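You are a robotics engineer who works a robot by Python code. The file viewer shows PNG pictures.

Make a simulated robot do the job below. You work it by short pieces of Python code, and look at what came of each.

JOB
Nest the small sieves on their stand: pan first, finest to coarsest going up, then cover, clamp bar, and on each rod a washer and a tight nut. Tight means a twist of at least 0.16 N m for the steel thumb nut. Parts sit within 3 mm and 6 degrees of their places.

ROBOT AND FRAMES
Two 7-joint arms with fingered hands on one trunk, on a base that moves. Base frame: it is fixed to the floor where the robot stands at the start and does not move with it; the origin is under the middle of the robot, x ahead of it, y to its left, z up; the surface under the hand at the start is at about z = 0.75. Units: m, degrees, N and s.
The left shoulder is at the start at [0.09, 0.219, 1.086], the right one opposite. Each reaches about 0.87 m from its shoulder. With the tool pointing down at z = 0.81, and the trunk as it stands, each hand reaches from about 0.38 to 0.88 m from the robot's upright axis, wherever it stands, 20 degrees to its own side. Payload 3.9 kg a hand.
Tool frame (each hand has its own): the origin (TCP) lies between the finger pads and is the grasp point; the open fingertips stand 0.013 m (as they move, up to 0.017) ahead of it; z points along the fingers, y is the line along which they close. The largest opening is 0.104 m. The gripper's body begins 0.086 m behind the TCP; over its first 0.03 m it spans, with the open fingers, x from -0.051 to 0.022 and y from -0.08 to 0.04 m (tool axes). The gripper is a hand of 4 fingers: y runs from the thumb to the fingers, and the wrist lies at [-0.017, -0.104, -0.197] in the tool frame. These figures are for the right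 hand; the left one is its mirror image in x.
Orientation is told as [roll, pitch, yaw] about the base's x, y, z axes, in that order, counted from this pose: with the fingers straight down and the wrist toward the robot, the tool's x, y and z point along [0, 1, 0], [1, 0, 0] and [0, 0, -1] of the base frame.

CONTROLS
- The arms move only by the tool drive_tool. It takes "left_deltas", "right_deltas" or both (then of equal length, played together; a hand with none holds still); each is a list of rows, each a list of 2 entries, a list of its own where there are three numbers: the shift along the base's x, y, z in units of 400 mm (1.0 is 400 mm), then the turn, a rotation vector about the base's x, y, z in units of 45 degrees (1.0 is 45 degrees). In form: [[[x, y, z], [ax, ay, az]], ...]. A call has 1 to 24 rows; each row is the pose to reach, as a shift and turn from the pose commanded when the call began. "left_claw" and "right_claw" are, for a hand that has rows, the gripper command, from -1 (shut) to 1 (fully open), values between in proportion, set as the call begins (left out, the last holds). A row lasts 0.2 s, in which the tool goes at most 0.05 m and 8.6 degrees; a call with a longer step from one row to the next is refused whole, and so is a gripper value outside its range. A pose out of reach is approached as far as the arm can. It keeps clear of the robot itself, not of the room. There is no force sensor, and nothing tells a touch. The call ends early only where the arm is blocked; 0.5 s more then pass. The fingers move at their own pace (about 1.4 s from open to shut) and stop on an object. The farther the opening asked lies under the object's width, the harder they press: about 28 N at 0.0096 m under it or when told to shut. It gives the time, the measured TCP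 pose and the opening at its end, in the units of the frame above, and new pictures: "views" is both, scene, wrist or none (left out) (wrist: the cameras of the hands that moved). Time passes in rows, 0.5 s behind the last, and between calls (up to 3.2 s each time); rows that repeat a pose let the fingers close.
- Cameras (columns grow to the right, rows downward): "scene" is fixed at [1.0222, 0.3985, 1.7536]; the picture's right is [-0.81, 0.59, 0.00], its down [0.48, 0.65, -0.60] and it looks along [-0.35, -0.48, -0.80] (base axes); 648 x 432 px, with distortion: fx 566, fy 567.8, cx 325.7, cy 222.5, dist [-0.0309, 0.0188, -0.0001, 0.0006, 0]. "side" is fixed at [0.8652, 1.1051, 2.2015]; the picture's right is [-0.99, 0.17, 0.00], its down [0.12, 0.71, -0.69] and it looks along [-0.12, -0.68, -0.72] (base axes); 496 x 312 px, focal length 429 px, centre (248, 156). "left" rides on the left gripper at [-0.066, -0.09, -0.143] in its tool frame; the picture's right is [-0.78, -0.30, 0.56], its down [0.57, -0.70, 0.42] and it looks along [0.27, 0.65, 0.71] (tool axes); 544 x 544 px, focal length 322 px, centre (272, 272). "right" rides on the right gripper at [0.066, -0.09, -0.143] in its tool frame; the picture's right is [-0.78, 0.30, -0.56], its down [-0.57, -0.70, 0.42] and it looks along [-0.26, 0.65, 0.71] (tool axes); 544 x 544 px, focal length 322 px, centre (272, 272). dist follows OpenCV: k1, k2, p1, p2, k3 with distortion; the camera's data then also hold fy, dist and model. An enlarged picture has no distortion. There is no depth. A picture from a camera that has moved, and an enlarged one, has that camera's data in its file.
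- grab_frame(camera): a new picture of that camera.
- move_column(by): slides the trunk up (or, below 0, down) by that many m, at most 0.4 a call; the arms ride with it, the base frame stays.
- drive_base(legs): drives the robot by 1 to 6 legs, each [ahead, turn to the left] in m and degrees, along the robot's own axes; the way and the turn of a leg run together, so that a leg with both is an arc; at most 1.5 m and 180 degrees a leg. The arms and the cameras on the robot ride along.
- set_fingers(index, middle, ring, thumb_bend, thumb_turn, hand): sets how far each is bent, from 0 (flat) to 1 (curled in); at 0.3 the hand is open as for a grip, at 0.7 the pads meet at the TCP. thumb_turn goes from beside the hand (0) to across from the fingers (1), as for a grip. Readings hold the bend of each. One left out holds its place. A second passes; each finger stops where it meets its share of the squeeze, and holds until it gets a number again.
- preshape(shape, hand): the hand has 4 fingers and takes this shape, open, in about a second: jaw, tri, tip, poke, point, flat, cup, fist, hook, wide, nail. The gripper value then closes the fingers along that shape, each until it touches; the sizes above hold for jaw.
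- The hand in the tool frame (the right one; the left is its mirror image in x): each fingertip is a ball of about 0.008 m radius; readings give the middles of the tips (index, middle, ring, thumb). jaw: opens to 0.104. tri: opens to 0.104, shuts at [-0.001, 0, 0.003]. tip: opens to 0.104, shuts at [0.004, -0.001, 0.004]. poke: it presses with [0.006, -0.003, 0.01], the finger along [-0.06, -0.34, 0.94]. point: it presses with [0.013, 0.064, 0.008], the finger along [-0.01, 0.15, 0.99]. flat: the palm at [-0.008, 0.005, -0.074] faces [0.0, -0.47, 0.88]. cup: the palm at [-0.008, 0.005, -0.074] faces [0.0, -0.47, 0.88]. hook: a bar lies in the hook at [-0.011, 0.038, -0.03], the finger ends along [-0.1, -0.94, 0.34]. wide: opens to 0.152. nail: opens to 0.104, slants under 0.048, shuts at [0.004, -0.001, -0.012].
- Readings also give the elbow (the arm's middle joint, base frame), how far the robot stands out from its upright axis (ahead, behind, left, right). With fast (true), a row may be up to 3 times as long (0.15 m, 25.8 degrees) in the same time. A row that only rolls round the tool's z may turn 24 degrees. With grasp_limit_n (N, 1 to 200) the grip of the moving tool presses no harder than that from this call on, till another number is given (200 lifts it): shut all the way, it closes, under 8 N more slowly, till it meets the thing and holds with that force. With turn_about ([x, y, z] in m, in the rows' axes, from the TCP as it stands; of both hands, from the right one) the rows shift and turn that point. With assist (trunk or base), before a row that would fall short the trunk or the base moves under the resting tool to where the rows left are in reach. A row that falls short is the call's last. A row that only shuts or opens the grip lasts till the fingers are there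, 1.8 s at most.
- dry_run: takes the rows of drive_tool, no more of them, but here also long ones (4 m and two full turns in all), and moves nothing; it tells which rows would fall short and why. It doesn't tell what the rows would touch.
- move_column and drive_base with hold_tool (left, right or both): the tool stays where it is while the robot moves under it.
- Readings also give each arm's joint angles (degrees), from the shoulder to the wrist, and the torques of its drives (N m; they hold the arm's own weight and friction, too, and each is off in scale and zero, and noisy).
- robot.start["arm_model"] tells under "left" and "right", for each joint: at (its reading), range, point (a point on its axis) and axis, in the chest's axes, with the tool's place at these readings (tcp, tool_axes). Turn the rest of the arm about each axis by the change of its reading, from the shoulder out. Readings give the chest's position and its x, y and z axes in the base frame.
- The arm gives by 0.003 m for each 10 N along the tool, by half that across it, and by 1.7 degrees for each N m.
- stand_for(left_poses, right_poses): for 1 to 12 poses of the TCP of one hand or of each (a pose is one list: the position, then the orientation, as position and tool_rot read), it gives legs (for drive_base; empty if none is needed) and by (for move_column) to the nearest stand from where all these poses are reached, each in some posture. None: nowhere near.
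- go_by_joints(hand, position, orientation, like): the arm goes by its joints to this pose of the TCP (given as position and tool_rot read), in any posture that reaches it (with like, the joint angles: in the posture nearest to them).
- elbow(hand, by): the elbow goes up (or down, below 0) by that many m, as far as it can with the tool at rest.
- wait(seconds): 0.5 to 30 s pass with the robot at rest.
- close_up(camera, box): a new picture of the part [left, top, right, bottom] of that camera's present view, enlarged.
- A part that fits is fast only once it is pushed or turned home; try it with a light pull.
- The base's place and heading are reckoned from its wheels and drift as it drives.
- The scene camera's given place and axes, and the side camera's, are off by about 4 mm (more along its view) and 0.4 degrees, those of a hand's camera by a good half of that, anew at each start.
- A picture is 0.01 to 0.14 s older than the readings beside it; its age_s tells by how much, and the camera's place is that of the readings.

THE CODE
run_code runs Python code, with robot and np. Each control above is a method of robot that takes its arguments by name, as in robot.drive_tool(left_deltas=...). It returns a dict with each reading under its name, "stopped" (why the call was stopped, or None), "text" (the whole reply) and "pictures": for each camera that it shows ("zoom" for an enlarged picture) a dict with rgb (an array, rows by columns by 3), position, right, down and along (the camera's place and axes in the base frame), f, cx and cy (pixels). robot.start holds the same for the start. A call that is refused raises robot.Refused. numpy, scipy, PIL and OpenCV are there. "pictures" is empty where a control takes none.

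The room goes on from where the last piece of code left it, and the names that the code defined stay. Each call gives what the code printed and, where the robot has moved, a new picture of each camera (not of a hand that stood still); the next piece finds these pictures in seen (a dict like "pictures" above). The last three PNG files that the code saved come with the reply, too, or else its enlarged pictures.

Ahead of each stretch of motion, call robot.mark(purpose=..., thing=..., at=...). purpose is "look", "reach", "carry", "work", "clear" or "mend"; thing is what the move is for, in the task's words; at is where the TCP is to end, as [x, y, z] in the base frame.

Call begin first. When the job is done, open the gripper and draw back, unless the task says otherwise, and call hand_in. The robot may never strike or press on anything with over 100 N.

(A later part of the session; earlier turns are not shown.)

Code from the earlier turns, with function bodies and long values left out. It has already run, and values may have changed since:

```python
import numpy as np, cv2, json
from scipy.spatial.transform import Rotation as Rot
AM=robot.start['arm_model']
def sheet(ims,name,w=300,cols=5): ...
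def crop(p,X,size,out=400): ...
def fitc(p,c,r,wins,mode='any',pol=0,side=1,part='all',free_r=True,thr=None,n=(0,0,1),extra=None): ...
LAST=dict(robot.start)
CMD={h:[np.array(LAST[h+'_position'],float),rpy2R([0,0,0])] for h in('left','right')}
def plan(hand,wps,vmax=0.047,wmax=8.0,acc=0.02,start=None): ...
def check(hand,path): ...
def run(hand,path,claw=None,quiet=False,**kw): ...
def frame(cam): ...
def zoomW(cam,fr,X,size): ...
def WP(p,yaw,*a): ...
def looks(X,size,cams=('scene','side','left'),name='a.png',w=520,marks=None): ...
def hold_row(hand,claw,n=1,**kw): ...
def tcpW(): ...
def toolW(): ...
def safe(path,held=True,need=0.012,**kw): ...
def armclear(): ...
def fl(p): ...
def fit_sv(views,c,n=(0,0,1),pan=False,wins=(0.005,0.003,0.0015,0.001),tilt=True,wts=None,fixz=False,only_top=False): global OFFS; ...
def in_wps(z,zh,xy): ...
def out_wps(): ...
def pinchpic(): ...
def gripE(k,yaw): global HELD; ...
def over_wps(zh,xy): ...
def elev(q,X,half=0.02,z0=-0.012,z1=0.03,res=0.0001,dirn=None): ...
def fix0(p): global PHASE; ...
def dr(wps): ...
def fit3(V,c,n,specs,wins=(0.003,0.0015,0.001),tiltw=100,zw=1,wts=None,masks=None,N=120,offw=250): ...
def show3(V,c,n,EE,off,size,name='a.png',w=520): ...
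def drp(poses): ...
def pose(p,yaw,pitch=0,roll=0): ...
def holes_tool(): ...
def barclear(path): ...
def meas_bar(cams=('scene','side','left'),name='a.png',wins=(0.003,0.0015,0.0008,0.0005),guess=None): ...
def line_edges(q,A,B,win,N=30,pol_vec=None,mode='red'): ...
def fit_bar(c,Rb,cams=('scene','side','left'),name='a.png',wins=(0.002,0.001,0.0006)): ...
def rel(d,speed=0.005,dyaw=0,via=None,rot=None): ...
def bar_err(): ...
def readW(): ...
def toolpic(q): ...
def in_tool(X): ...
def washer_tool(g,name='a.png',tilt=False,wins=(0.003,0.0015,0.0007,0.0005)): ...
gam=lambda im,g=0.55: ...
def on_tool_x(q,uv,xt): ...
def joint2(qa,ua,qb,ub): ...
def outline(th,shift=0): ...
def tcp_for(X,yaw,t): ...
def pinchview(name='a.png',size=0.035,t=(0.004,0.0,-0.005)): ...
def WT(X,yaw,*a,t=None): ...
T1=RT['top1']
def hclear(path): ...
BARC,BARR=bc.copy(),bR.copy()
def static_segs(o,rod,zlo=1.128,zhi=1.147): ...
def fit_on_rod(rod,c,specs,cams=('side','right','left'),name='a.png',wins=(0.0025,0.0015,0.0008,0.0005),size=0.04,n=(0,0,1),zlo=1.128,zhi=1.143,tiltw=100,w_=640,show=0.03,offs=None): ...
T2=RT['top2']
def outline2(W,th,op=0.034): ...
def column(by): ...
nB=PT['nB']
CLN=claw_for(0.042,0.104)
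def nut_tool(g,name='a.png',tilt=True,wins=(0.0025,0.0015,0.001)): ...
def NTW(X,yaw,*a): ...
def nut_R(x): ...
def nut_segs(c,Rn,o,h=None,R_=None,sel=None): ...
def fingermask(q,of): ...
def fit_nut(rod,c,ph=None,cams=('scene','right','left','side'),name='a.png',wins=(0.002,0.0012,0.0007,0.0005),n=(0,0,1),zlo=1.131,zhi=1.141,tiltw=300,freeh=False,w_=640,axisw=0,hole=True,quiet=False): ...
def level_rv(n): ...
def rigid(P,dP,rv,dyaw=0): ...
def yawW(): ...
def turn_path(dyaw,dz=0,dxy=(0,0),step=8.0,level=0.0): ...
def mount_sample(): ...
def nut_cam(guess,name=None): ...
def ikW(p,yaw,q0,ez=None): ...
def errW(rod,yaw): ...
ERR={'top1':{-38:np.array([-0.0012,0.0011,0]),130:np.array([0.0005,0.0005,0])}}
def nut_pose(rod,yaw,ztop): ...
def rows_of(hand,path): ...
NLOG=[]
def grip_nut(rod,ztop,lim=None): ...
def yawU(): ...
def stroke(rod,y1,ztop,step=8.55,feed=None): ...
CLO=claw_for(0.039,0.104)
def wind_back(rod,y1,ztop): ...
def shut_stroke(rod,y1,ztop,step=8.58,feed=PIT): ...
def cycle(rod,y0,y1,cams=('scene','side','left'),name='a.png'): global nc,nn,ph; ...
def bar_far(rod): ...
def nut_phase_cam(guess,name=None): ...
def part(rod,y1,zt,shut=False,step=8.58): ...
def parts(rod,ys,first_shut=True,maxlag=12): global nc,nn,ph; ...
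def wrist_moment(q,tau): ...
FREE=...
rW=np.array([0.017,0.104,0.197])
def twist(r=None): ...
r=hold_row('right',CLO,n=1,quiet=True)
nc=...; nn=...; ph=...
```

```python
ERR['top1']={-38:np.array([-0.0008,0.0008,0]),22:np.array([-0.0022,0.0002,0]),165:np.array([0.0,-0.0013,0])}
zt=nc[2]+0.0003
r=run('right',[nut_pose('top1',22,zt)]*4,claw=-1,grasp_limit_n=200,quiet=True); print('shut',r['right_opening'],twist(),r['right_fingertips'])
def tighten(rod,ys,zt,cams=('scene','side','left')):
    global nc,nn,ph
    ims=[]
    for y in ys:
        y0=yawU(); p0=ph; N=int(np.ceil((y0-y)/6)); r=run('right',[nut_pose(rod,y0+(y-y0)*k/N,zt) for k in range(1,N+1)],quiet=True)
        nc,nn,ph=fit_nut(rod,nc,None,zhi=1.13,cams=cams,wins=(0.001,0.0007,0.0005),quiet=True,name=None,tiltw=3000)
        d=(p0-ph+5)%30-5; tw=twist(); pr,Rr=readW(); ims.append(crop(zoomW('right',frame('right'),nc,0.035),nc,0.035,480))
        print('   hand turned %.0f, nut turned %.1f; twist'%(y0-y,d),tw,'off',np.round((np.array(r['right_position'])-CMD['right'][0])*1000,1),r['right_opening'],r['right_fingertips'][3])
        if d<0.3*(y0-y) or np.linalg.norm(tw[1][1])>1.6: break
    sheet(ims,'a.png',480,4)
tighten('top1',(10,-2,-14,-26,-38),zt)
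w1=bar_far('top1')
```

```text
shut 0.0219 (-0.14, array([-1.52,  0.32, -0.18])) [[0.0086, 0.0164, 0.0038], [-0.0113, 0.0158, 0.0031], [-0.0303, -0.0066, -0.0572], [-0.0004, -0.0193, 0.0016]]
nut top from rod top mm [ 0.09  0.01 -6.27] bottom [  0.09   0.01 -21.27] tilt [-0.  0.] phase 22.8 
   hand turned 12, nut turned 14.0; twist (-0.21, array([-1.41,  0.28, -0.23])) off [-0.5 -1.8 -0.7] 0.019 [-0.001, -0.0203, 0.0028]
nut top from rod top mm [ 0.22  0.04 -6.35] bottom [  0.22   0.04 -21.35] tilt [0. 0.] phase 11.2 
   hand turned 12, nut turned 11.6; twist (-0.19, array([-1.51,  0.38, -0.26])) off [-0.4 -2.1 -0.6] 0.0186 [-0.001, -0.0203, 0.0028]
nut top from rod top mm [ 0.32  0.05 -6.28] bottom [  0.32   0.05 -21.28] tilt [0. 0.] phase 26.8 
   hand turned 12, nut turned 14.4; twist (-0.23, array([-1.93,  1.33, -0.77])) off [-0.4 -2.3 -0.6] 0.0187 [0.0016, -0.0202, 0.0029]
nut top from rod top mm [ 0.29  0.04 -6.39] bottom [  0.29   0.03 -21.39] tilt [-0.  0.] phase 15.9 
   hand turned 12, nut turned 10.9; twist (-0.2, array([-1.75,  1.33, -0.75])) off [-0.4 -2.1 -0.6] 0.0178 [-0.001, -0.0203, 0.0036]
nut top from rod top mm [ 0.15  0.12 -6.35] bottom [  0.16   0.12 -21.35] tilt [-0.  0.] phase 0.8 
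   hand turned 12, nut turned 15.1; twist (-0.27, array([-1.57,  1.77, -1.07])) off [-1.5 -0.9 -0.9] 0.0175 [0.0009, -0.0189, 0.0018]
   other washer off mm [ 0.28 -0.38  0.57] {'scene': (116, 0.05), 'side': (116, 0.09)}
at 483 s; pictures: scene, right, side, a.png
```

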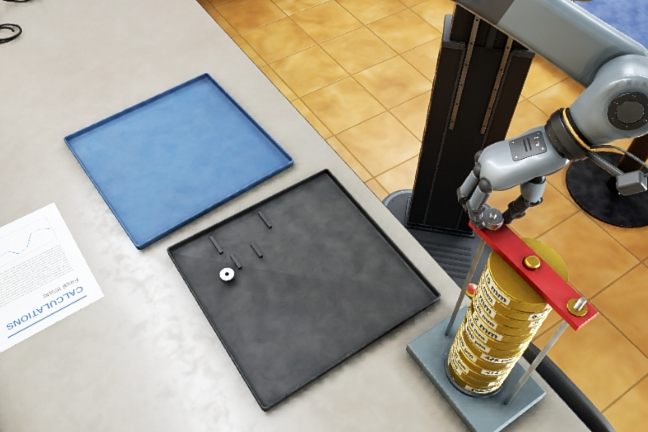

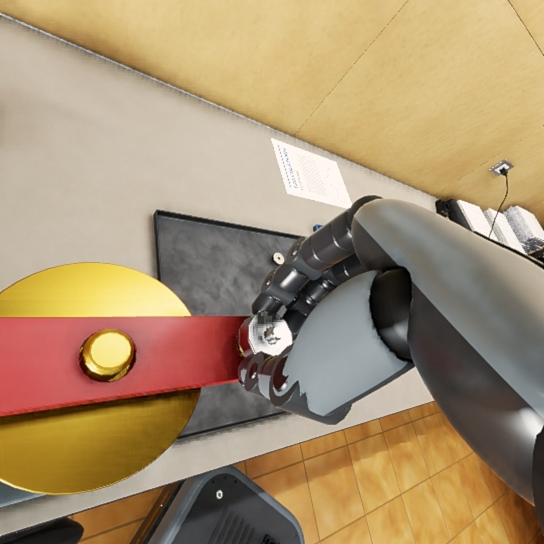

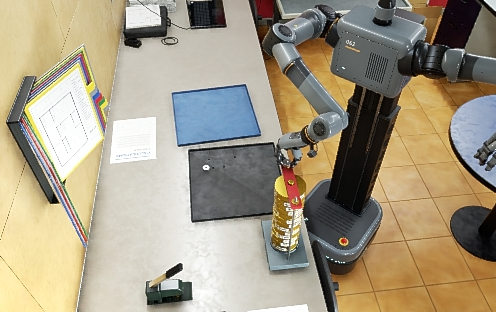

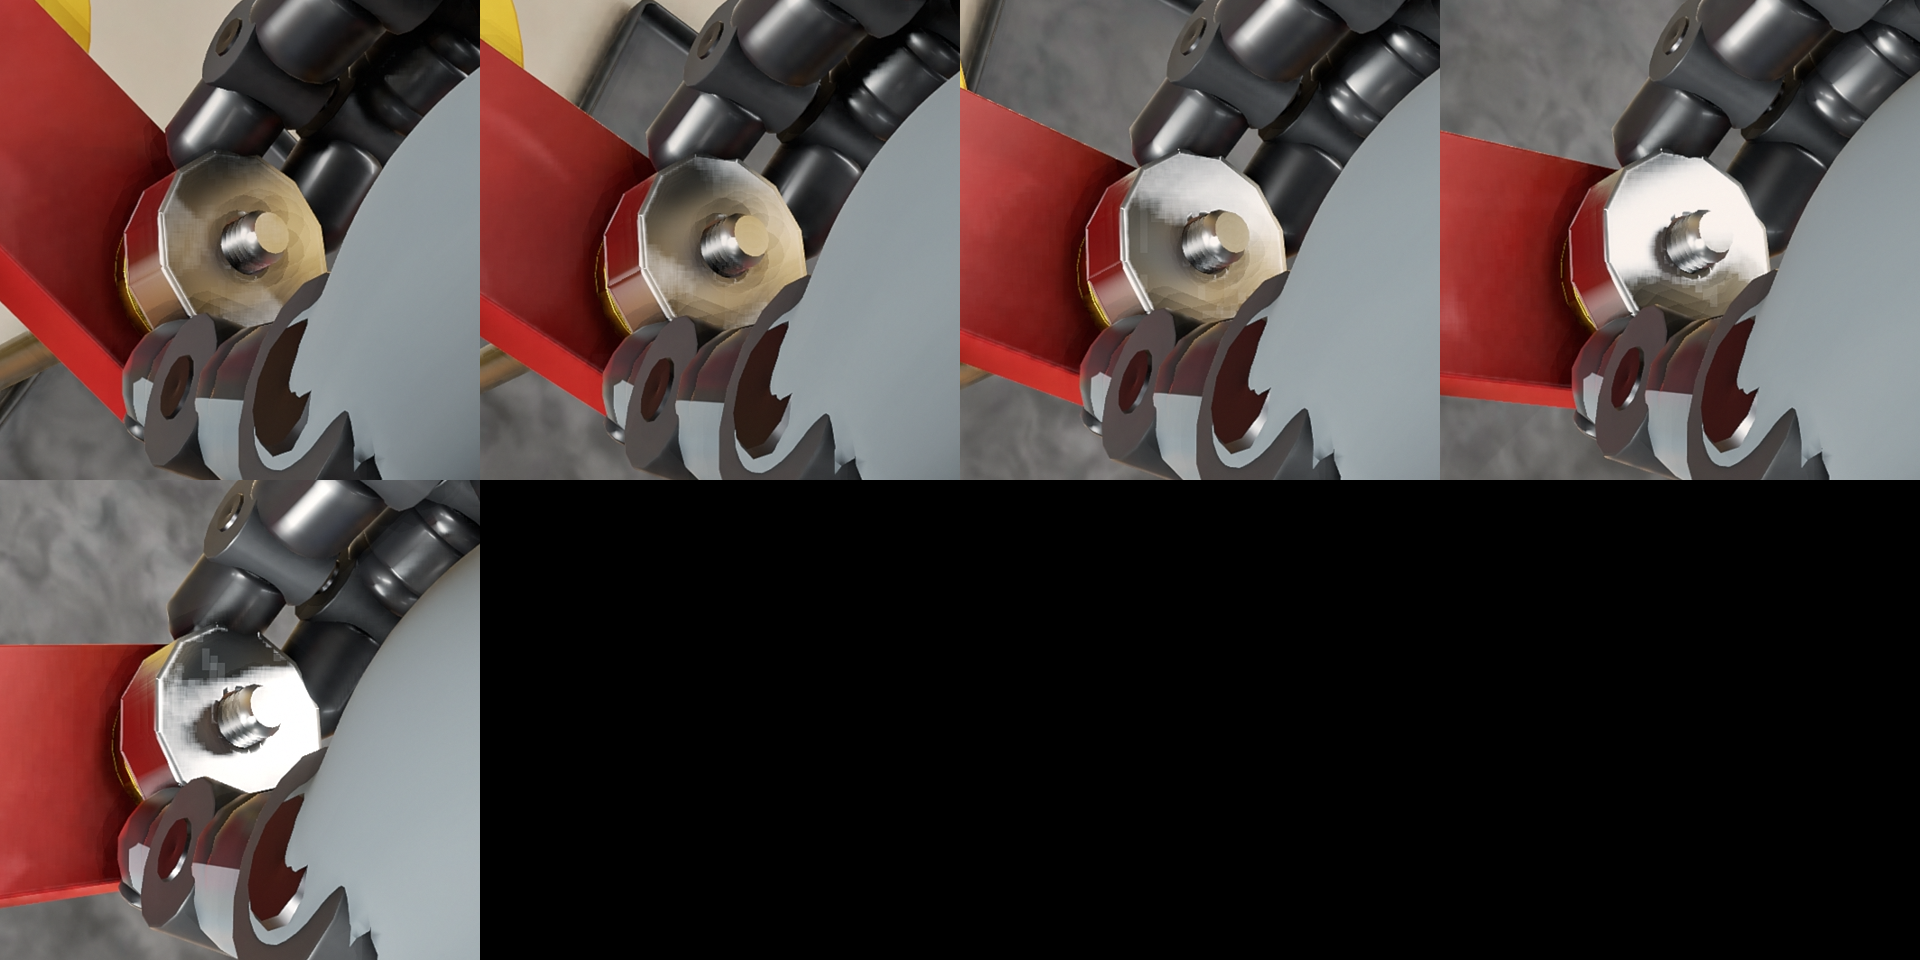

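```python
N1=(nc.copy(),ph); p=tcpW(); YB=74
robot.mark(purpose='clear',thing='nut',at=fl(p+[0,0,0.04]))
wps=[WP(p+[0,0,0.04],-35,0.015,0.02),WP([0.66,0.07,1.19],5,0.07),WP([0.78,-0.13,1.0],55,0.08),WP([nB[0],nB[1],0.86],YB,0.03),WP([nB[0],nB[1],0.796],YB,0,0.03)]
path=plan('right',wps); print(hclear(path[1:])); safe(path,held=False,need=0.004)
print(drp([path[i] for i in range(1,len(path),2)]+[pose([nB[0],nB[1],0.764],YB),pose([nB[0],nB[1],0.86],YB),pose([0.76,-0.05,1.08],85),pose([0.66,0.2,1.2],105),pose([T2[0],T2[1],1.19],118),pose([T2[0],T2[1],1.14],118)]+[pose([T2[0],T2[1],1.14],y) for y in (90,60,30,0,-8)]).split('\n')[0])
r=hold_row('right',CLN,n=1,quiet=True); assert r['right_opening']>0.036
robot.mark(purpose='reach',thing='nut',at=fl([nB[0],nB[1],0.767]))
r=run('right',path); print(r['right_fingertips'])
print(mount_sample())
q=zoomW('right',frame('right'),nB-[0,0,0.005],0.024)
c,rs,E,m=fitc(q,nB,0.0147,(0.003,0.0015,0.001),pol=1,side=1,extra=[(0.0047,0,-1)]); print(c,(c-nB)*1000,rs,m,in_tool(c)*1000)
cB=nut_cam(nB,'b.png')
nc,nn,ph=fit_nut('top1',N1[0],N1[1],zhi=1.13,cams=('scene','side','left'),wins=(0.001,0.0007,0.0005)); N1=(nc.copy(),ph); w1=bar_far('top1')
```

```text
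0.0217
20 rows; clear (0.01, 'top1', 0, 0) (0.01, 'top1', 0, 0) every row is in reach
right hand would fall short: row 18, 19, 20, 21 (row 18: joint 3, 7 at its end (1 is at the shoulder); short by 0.003 m and 9.0 degrees; the last pose is in reach with the trunk moved by -0.05 m; with assist the robot looks for a place from which the rows are in reach)
t 490.0 right [ 0.8237 -0.2158  0.7971] [-0.1, 0.0, 73.6] cmd [ 0.8243 -0.2142  0.796 ] [ 0.   0.  73.5] open 0.0416 
  q [38.1, 61.2, -100.9, 50.3, 21.8, 27.8, 57.9] elbow [0.5845, -0.4074, 1.247] chest [0.1215, -0.216, 1.3627] stopped None
[[0.0096, 0.028, 0.004], [-0.0109, 0.0292, 0.0022], [-0.0293, -0.0076, -0.0542], [-0.0006, -0.0299, 0.0022]]
[ 0.0676 -0.0871 -0.1417]
[ 0.8235 -0.2038  0.768 ] [0.8894 1.3624 0.    ] [np.float64(0.014776993360047572), np.float64(0.004312522961063327)] 0.05028128670907239 [-0.6096  3.2329 29.0562]
nut seen in tool mm [-1.5  2.4 28. ] true minus commanded [-2.1 -1.9  0. ] 0.34
nut top from rod top mm [ 0.21  0.15 -6.23] bottom [  0.36   0.07 -21.23] tilt [-0.6  0.3] phase 0.7 
     {'scene': (79, 0.12, 132, 0.04, [0.1, -0.0, -0.0]), 'side': (86, 0.16, 127, 0.2, [0.0, 0.0, -0.0]), 'left': (86, 0.13, 115, 0.08, [0.5, -1.1, 0.3])}
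   other washer off mm [ 0.26 -0.39  0.84] {'scene': (116, 0.04), 'side': (117, 0.09)}
at 490 s; pictures: scene, right, side, b.png, a.png
```

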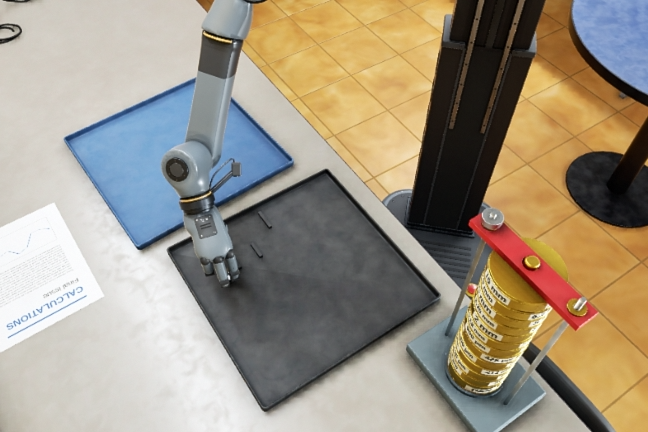

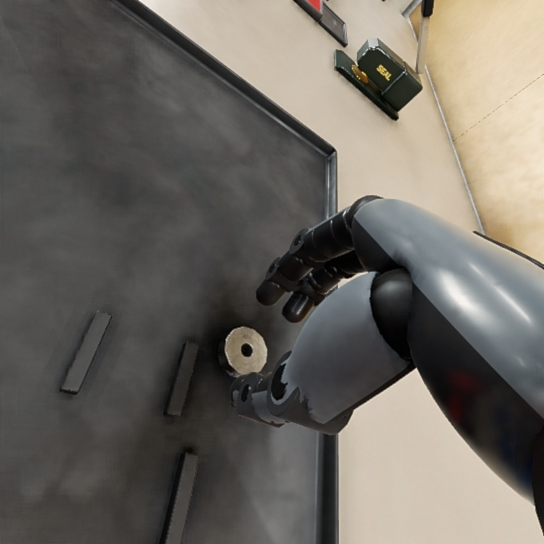

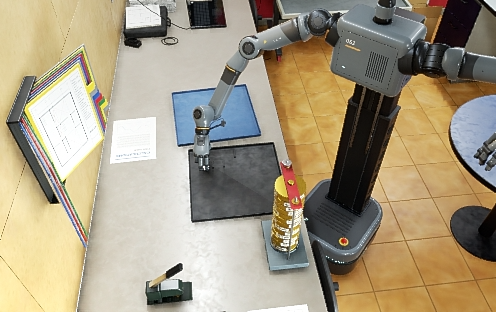

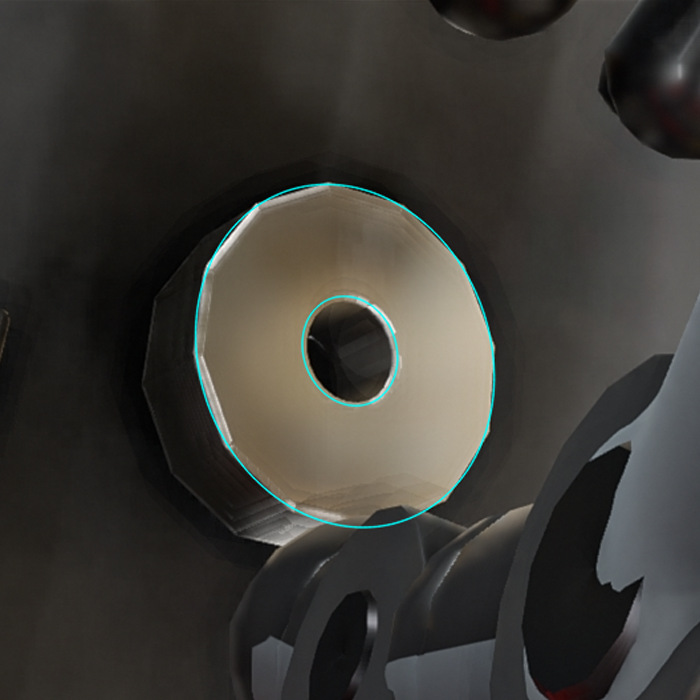

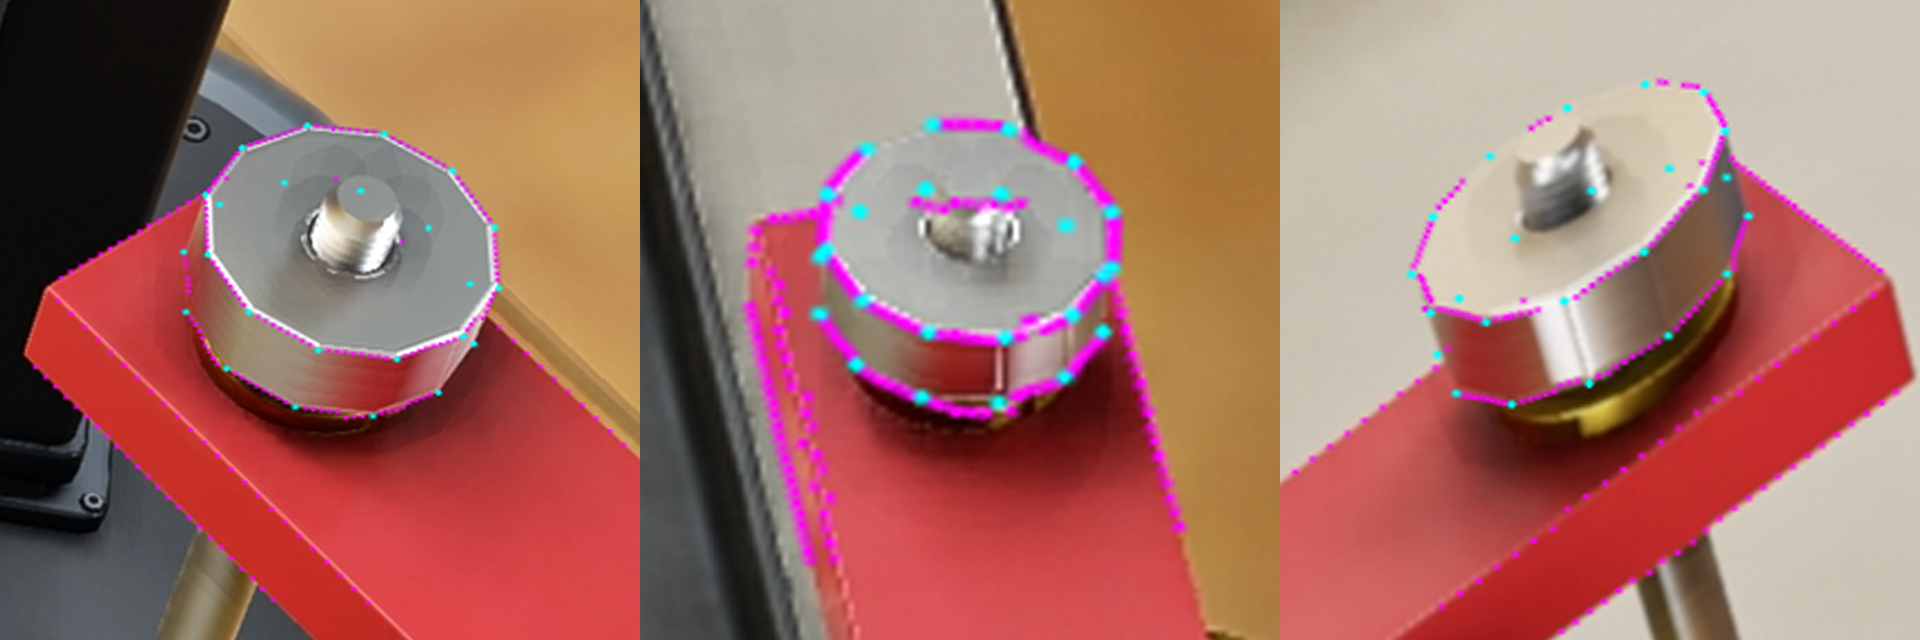

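```python
nt_=np.array([-0.001,0.0028,0.0284]); NT=np.array([-0.0008,0.001,-0.0012])
d=toolW()@((nt_-NT)*[1,1,0]); dz=-(nt_[2]-NT[2])+0.0003; print(d,dz)
path=rel([d[0],d[1],dz],via=[[d[0],d[1],-0.012]],speed=0.012); assert check('right',path).startswith('every')
r=run('right',path); print(r['right_joint torques'])
r=hold_row('right',-1,n=3,grasp_limit_n=20); print(r['right_fingertips'],r['right_joint torques'],r['right_bend'])
nt_,c,n=nut_tool(NT)
p=tcpW(); Y0=115
def wB2(ya,yb,yc):
    return [WP(p+[0,0,0.012],YB,0.003,0.007),WP(p+[-0.003,0.004,0.08],YB-3,0.03,0.035),WP([0.76,-0.06,1.06],ya,0.08),WP([0.68,0.16,1.19],yb,0.08),NTW([T2[0]+0.03,T2[1]-0.02,1.194],yc-10,0.03,0.04),NTW([T2[0],T2[1],1.190],yc,0.01,0.03),NTW([T2[0],T2[1],T2[2]+0.0205],yc,0,0.01)]
for ya,yb,yc in((60,80,115),(50,75,115),(40,65,115),(30,55,110),(60,75,90)):
    path=plan('right',wB2(ya,yb,yc)); k=2
    print(ya,yb,yc,len(path),drp(path[(len(path)-1)%k::k]+[pose([T2[0],T2[1],1.145],y) for y in (yc,85,60,35,15,0,-8)]).split('\n')[0][:160])
```

```text
[0.0007 0.0017 0.    ] -0.0293
t 490.9 right [ 0.8233 -0.2146  0.7665] [-0.1, 0.0, 73.5] cmd [ 0.825  -0.2126  0.7667] [ 0.   0.  73.5] open 0.0416 
  q [36.2, 52.4, -102.7, 37.1, 24.3, 32.5, 57.8] elbow [0.5696, -0.3802, 1.2057] chest [0.1214, -0.2159, 1.3627] stopped None
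[11.24, 12.31, 4.02, -2.96, 0.45, 0.39, -0.04]
t 492.2 right [ 0.8233 -0.2146  0.7668] [-0.2, 0.0, 73.5] cmd [ 0.825  -0.2126  0.7667] [ 0.   0.  73.5] open 0.0183 
  q [36.2, 52.6, -102.6, 37.3, 24.3, 32.3, 57.7] elbow [0.5662, -0.3811, 1.212] chest [0.1213, -0.216, 1.3627] stopped None
[[0.008, 0.0159, 0.0049], [-0.0109, 0.0163, 0.0039], [-0.0295, -0.0069, -0.0549], [0.0001, -0.0207, 0.0034]] [11.25, 11.79, 3.48, -3.26, 0.42, 0.37, -0.02] [0.63, 0.63, 0.96, 0.61, 1.0]
nut in tool [-2.5  2.5 -1.2] tilt [-1.4 -0.1] {'right': (209, 0.13)}
60 80 115 23 every row is in reach
50 75 115 23 every row is in reach
40 65 115 25 every row is in reach
30 55 110 25 every row is in reach
60 75 90 23 every row is in reach
at 492 s; pictures: scene, right, side, a.png
```

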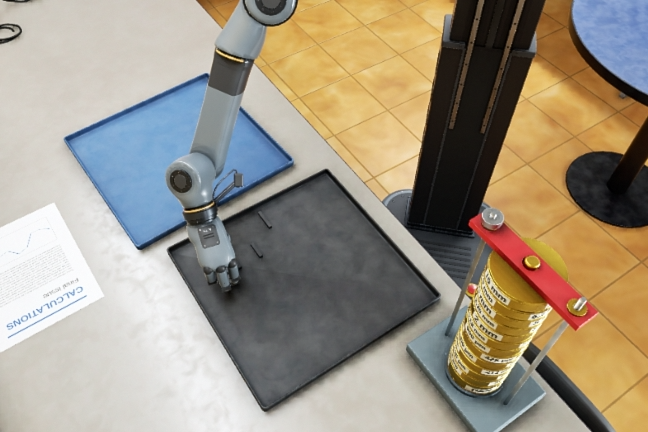

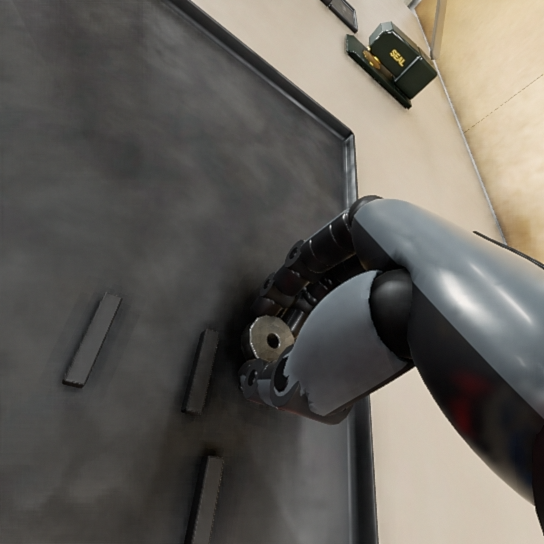

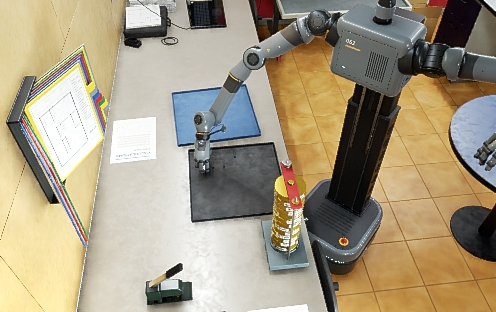

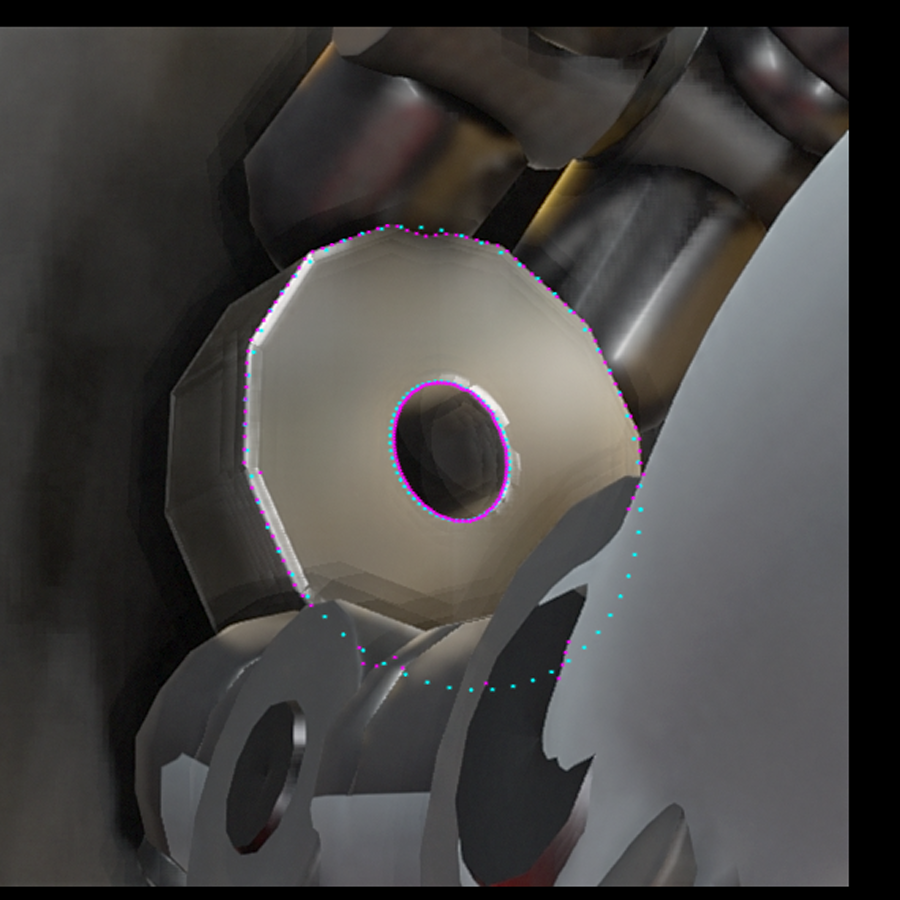

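```python
path=plan('right',wB2(50,75,115)); print('bar clearance',hclear(path)); safe(path,held=False,need=0.008)
robot.mark(purpose='carry',thing='nut',at=fl([T2[0],T2[1],1.15]))
r=run('right',path[:4],quiet=True); print(r['right_opening']); n2,c,n=nut_tool(nt_,name=None)
assert 0.016<r['right_opening']<0.024 and np.degrees(np.linalg.norm(n[:2]))<5
r=run('right',path[4:]); print(r['right_fingertips'],r['right_joint torques'],armclear(),twist())
BASE2={115:twist()}
nc,nn,ph=fit_nut('top2',T2+[0,0,0.0205],wins=(0.0025,0.002,0.0012,0.0007,0.0005),w_=700)
cs_=nut_cam(nc)
```

```text
bar clearance 0.0312
23 rows; clear (0.0142, 'top2', 22, 0) (0.0137, 'top2', 24, 0) every row is in reach
0.0161
nut in tool [-3.3  2.6 -0.9] tilt [-1.9  2.5] {'right': (199, 0.13)}
t 497.7 right [0.5785 0.3072 1.169 ] [-0.2, 0.0, 114.3] cmd [0.5783 0.3086 1.17  ] [  0.    0.  114.5] open 0.0153 
  q [92.9, 22.6, -81.2, 52.7, 116.7, -53.2, -31.7] elbow [0.5455, -0.1201, 1.4036] chest [0.1208, -0.2156, 1.3656] stopped None
[[0.0082, 0.0153, 0.0042], [-0.011, 0.0163, 0.0045], [-0.0297, -0.0046, -0.0641], [-0.0003, -0.0203, 0.0029]] [20.27, 6.49, 7.32, -1.12, -0.57, 0.69, 0.05] [np.float64(0.229), np.float64(0.241)] (0.22, array([-0.19, -0.77,  0.64]))
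nut top from rod top mm [ 1.7  -1.14 20.01] bottom [ 2.41 -0.84  5.03] tilt [-2.7 -1.1] phase 1.1 
     {'scene': (154, 0.21, 80, 0.06, [-0.1, 0.0, 0.0]), 'right': (94, 0.08, 56, 0.06, [-0.4, 2.6, -0.4]), 'left': (144, 0.12, 63, 0.1, [1.8, -1.3, 0.2]), 'side': (142, 0.36, 17, 0.51, [-0.0, -0.0, 0.0])}
nut seen in tool mm [-3.5  0.7 -0.5] true minus commanded [-0.7 -1.9  0. ] 0.21
at 498 s; pictures: scene, right, side, a.png
```

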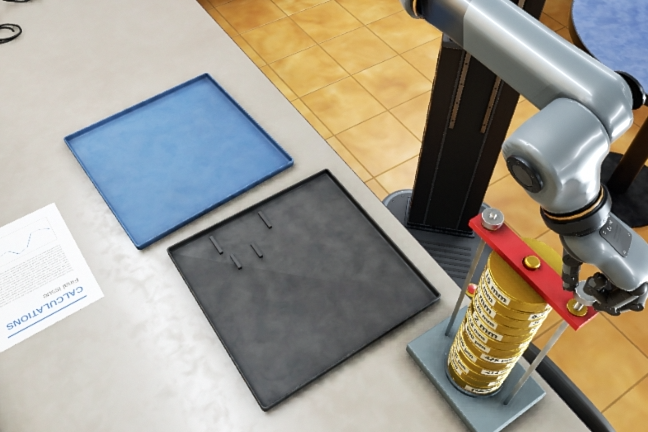

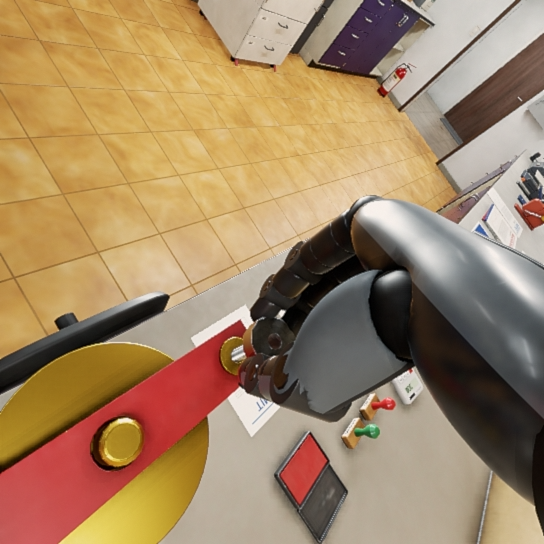

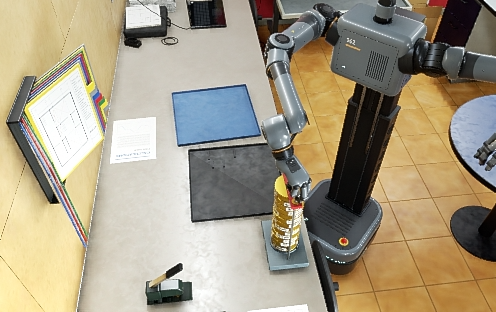

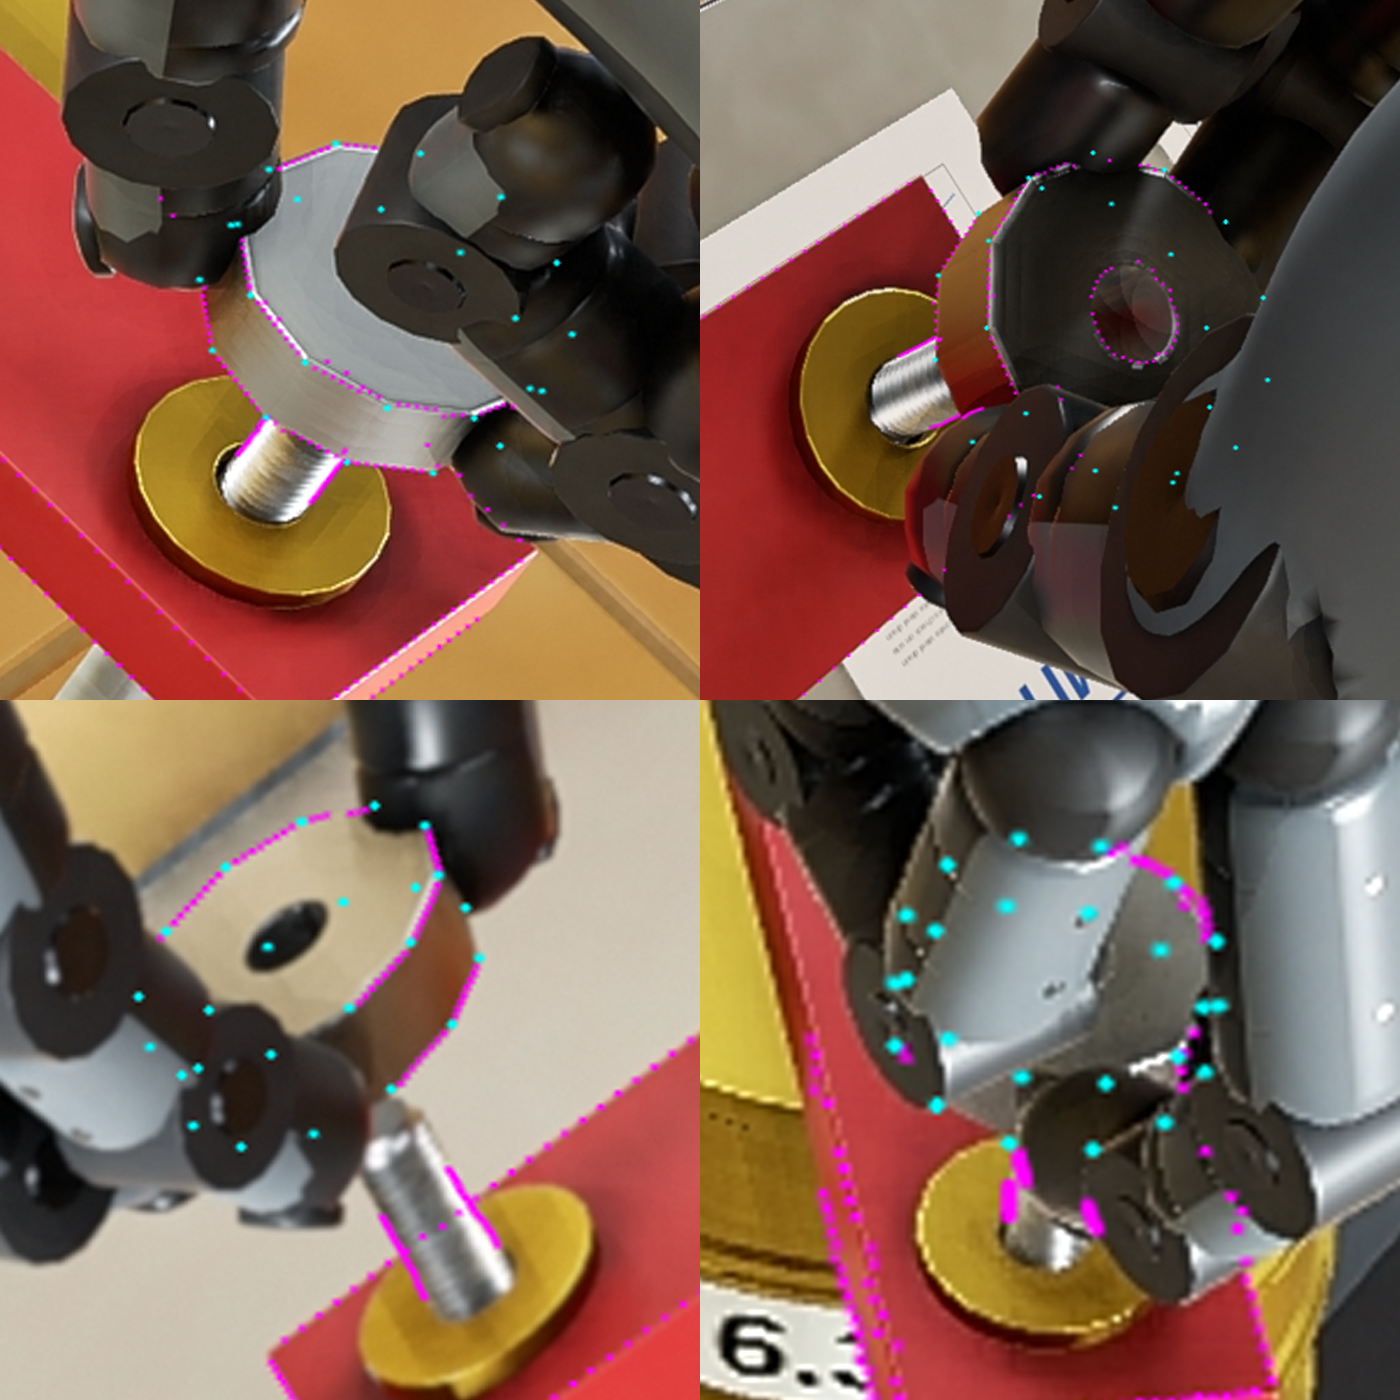

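```python
BARC0,BARR0=BARC.copy(),BARR.copy()
def set_bar(rise2):
    global BARC,BARR
    piv=BARC0+BARR0@[-0.052,0,-0.012]; Rr_=Rot.from_rotvec(-BARR0[:,1]*rise2/0.130).as_matrix(); BARC=piv+Rr_@(BARC0-piv); BARR=Rr_@BARR0
set_bar(0.00065)
nc,nn,ph=fit_nut('top2',nc,ph,name=None,n=nn)
nb=nc-nn*0.015; e=nb-T2
run('right',plan('right',[rigid(nb,[-e[0],-e[1],-(e[2]-0.0009)],level_rv(nn))+(0,0.003)]))
nc,nn,ph=fit_nut('top2',T2+[0,0,0.016],ph); print(LAST['right_joint torques'])
```

```text
nut top from rod top mm [ 1.81 -1.06 20.33] bottom [ 2.59 -0.69  5.36] tilt [-3.  -1.4] phase 0.7 
     {'scene': (154, 0.1, 81, 0.06, [0.0, 0.0, -0.0]), 'right': (97, 0.09, 58, 0.06, [-0.5, 2.6, -0.9]), 'left': (142, 0.13, 66, 0.09, [0.5, -1.1, 0.5]), 'side': (147, 0.17, 17, 0.62, [-0.0, -0.0, 0.0])}
t 499.6 right [0.5747 0.3084 1.1661] [3.3, 0.1, 114.5] cmd [0.5765 0.3097 1.1657] [  3.3   0.  114.5] open 0.0163 
  q [92.0, 19.2, -78.4, 45.8, 118.4, -57.5, -34.6] elbow [0.5349, -0.1078, 1.3959] chest [0.1206, -0.2154, 1.3656] stopped None
nut top from rod top mm [-0.42 -0.05 16.05] bottom [-0.4  -0.26  1.05] tilt [-0.1  0.8] phase 2.5 
     {'scene': (138, 0.09, 61, 0.05, [0.0, 0.0, -0.0]), 'right': (57, 0.06, 67, 0.06, [-1.0, 0.5, 0.2]), 'left': (143, 0.11, 53, 0.13, [0.1, -1.0, 0.8]), 'side': (136, 0.17, 25, 0.65, [0.0, -0.0, 0.0])}
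[20.99, 6.07, 6.98, -0.77, -0.4, 0.54, 0.03]
at 500 s; pictures: scene, right, side, a.png
```

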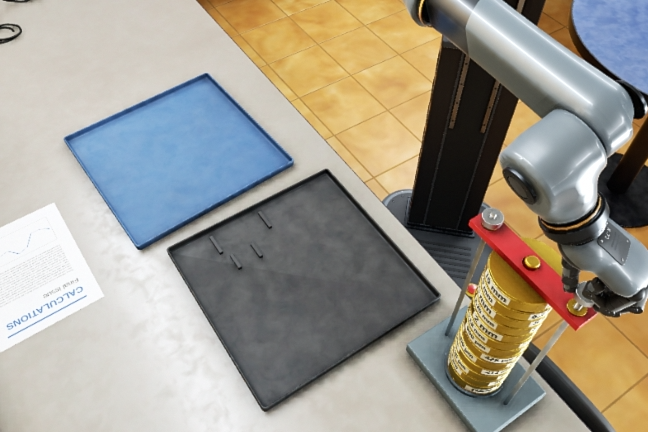

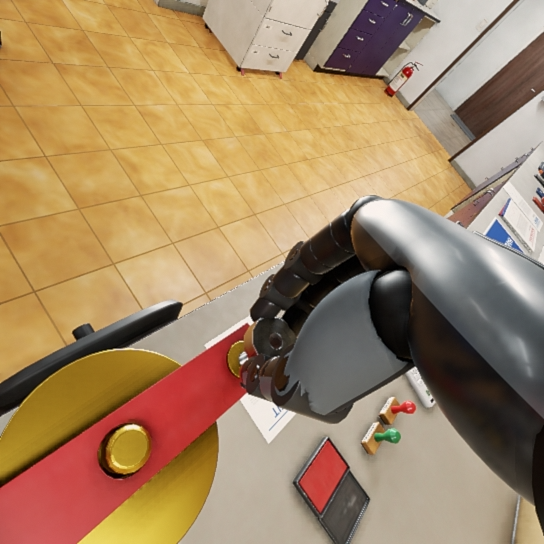

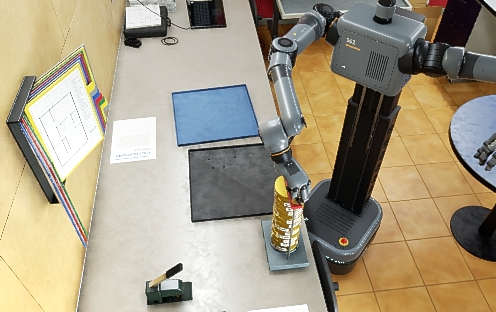

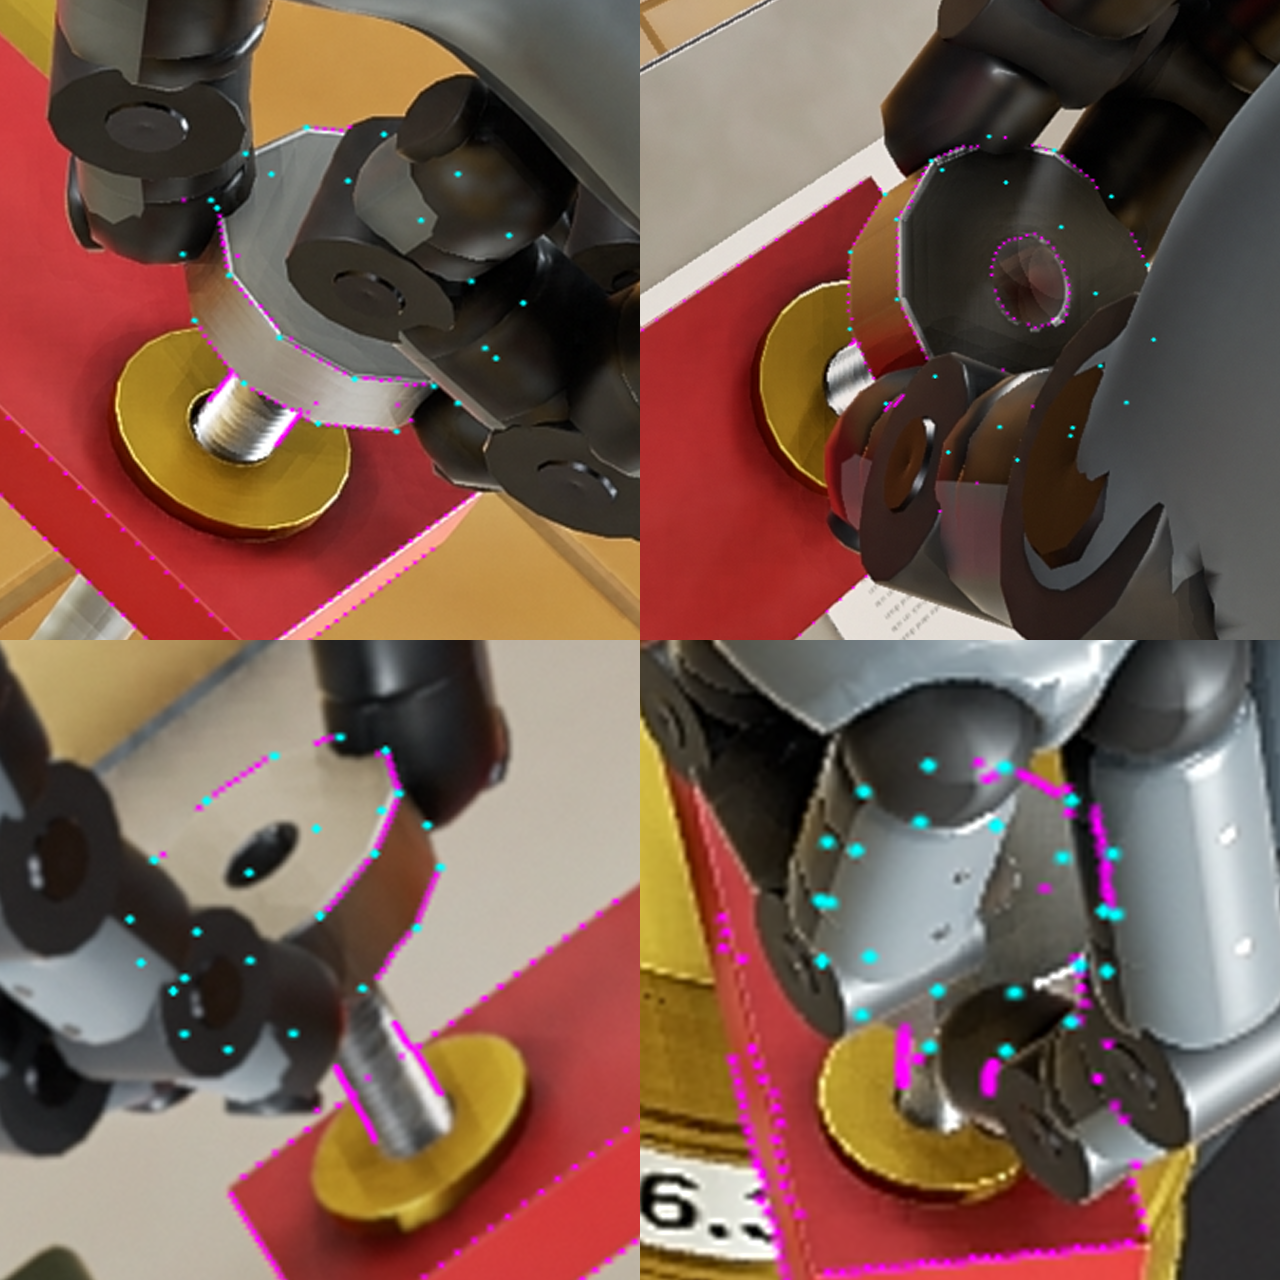

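```python
nb=nc-nn*0.015; e=nb-T2; z0=nc[2]
run('right',rel([-e[0],-e[1],-0.006],speed=0.0025,via=[[-e[0],-e[1],-0.001]]))
nc,nn,ph=fit_nut('top2',np.r_[T2[:2],z0-0.0055],ph,zhi=1.135,cams=('scene','right','left'),name='b.png'); print(LAST['right_joint torques'])
assert z0-nc[2]>0.0047 and np.degrees(np.linalg.norm(nn[:2]))<3
e=nc-nn*0.008-T2; dz=(T2[2]-0.0006-0.0015)-nc[2]
run('right',rel([-e[0]*0.7,-e[1]*0.7,dz],speed=0.004))
nc,nn,ph=fit_nut('top2',T2-[0,0,0.0007],ph,zhi=1.13,cams=('scene','right','left')); print(LAST['right_joint torques'],twist())
cs_=nut_cam(nc)
```

```text
t 500.4 right [0.5756 0.3083 1.1594] [3.2, 0.0, 114.5] cmd [0.5769 0.3099 1.1597] [  3.3   0.  114.5] open 0.0151 
  q [91.4, 18.7, -78.3, 45.2, 118.2, -57.2, -35.0] elbow [0.5336, -0.1073, 1.3905] chest [0.1205, -0.2155, 1.3656] stopped None
nut top from rod top mm [-0.19  0.35 10.16] bottom [-0.44 -0.06 -4.84] tilt [0.9 1.6] phase 1.2 
     {'scene': (131, 0.1, 83, 0.06, [0.0, 0.0, -0.0]), 'right': (45, 0.03, 69, 0.08, [-0.1, 1.2, -0.4]), 'left': (140, 0.09, 54, 0.15, [0.1, -1.2, 0.2])}
[20.32, 6.55, 6.86, -0.61, -0.41, 0.6, 0.03]
t 501.4 right [0.5759 0.3091 1.1492] [3.2, 0.0, 114.5] cmd [0.5771 0.3098 1.1474] [  3.3   0.  114.5] open 0.0151 
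  q [90.4, 18.3, -78.2, 45.0, 117.6, -56.5, -35.5] elbow [0.5342, -0.1099, 1.3881] chest [0.1204, -0.2154, 1.3657] stopped None
nut top from rod top mm [-0.19  0.06 -0.87] bottom [ -0.04   0.08 -15.87] tilt [-0.6 -0.1] phase 0.9 
     {'scene': (100, 0.13, 74, 0.07, [-0.0, 0.0, 0.0]), 'right': (33, 0.02, 70, 0.03, [-1.0, 0.6, 0.7]), 'left': (81, 0.06, 59, 0.09, [0.0, 0.2, 1.1])}
[18.66, 5.51, 6.14, -0.58, -0.61, 0.49, 0.0] (0.16, array([ 0.03, -0.7 ,  0.53]))
nut seen in tool mm [-2.7 -0.2 -2.4] true minus commanded [-1.2 -0.8  0. ] 0.24
at 501 s; pictures: scene, right, side, b.png, a.png
```

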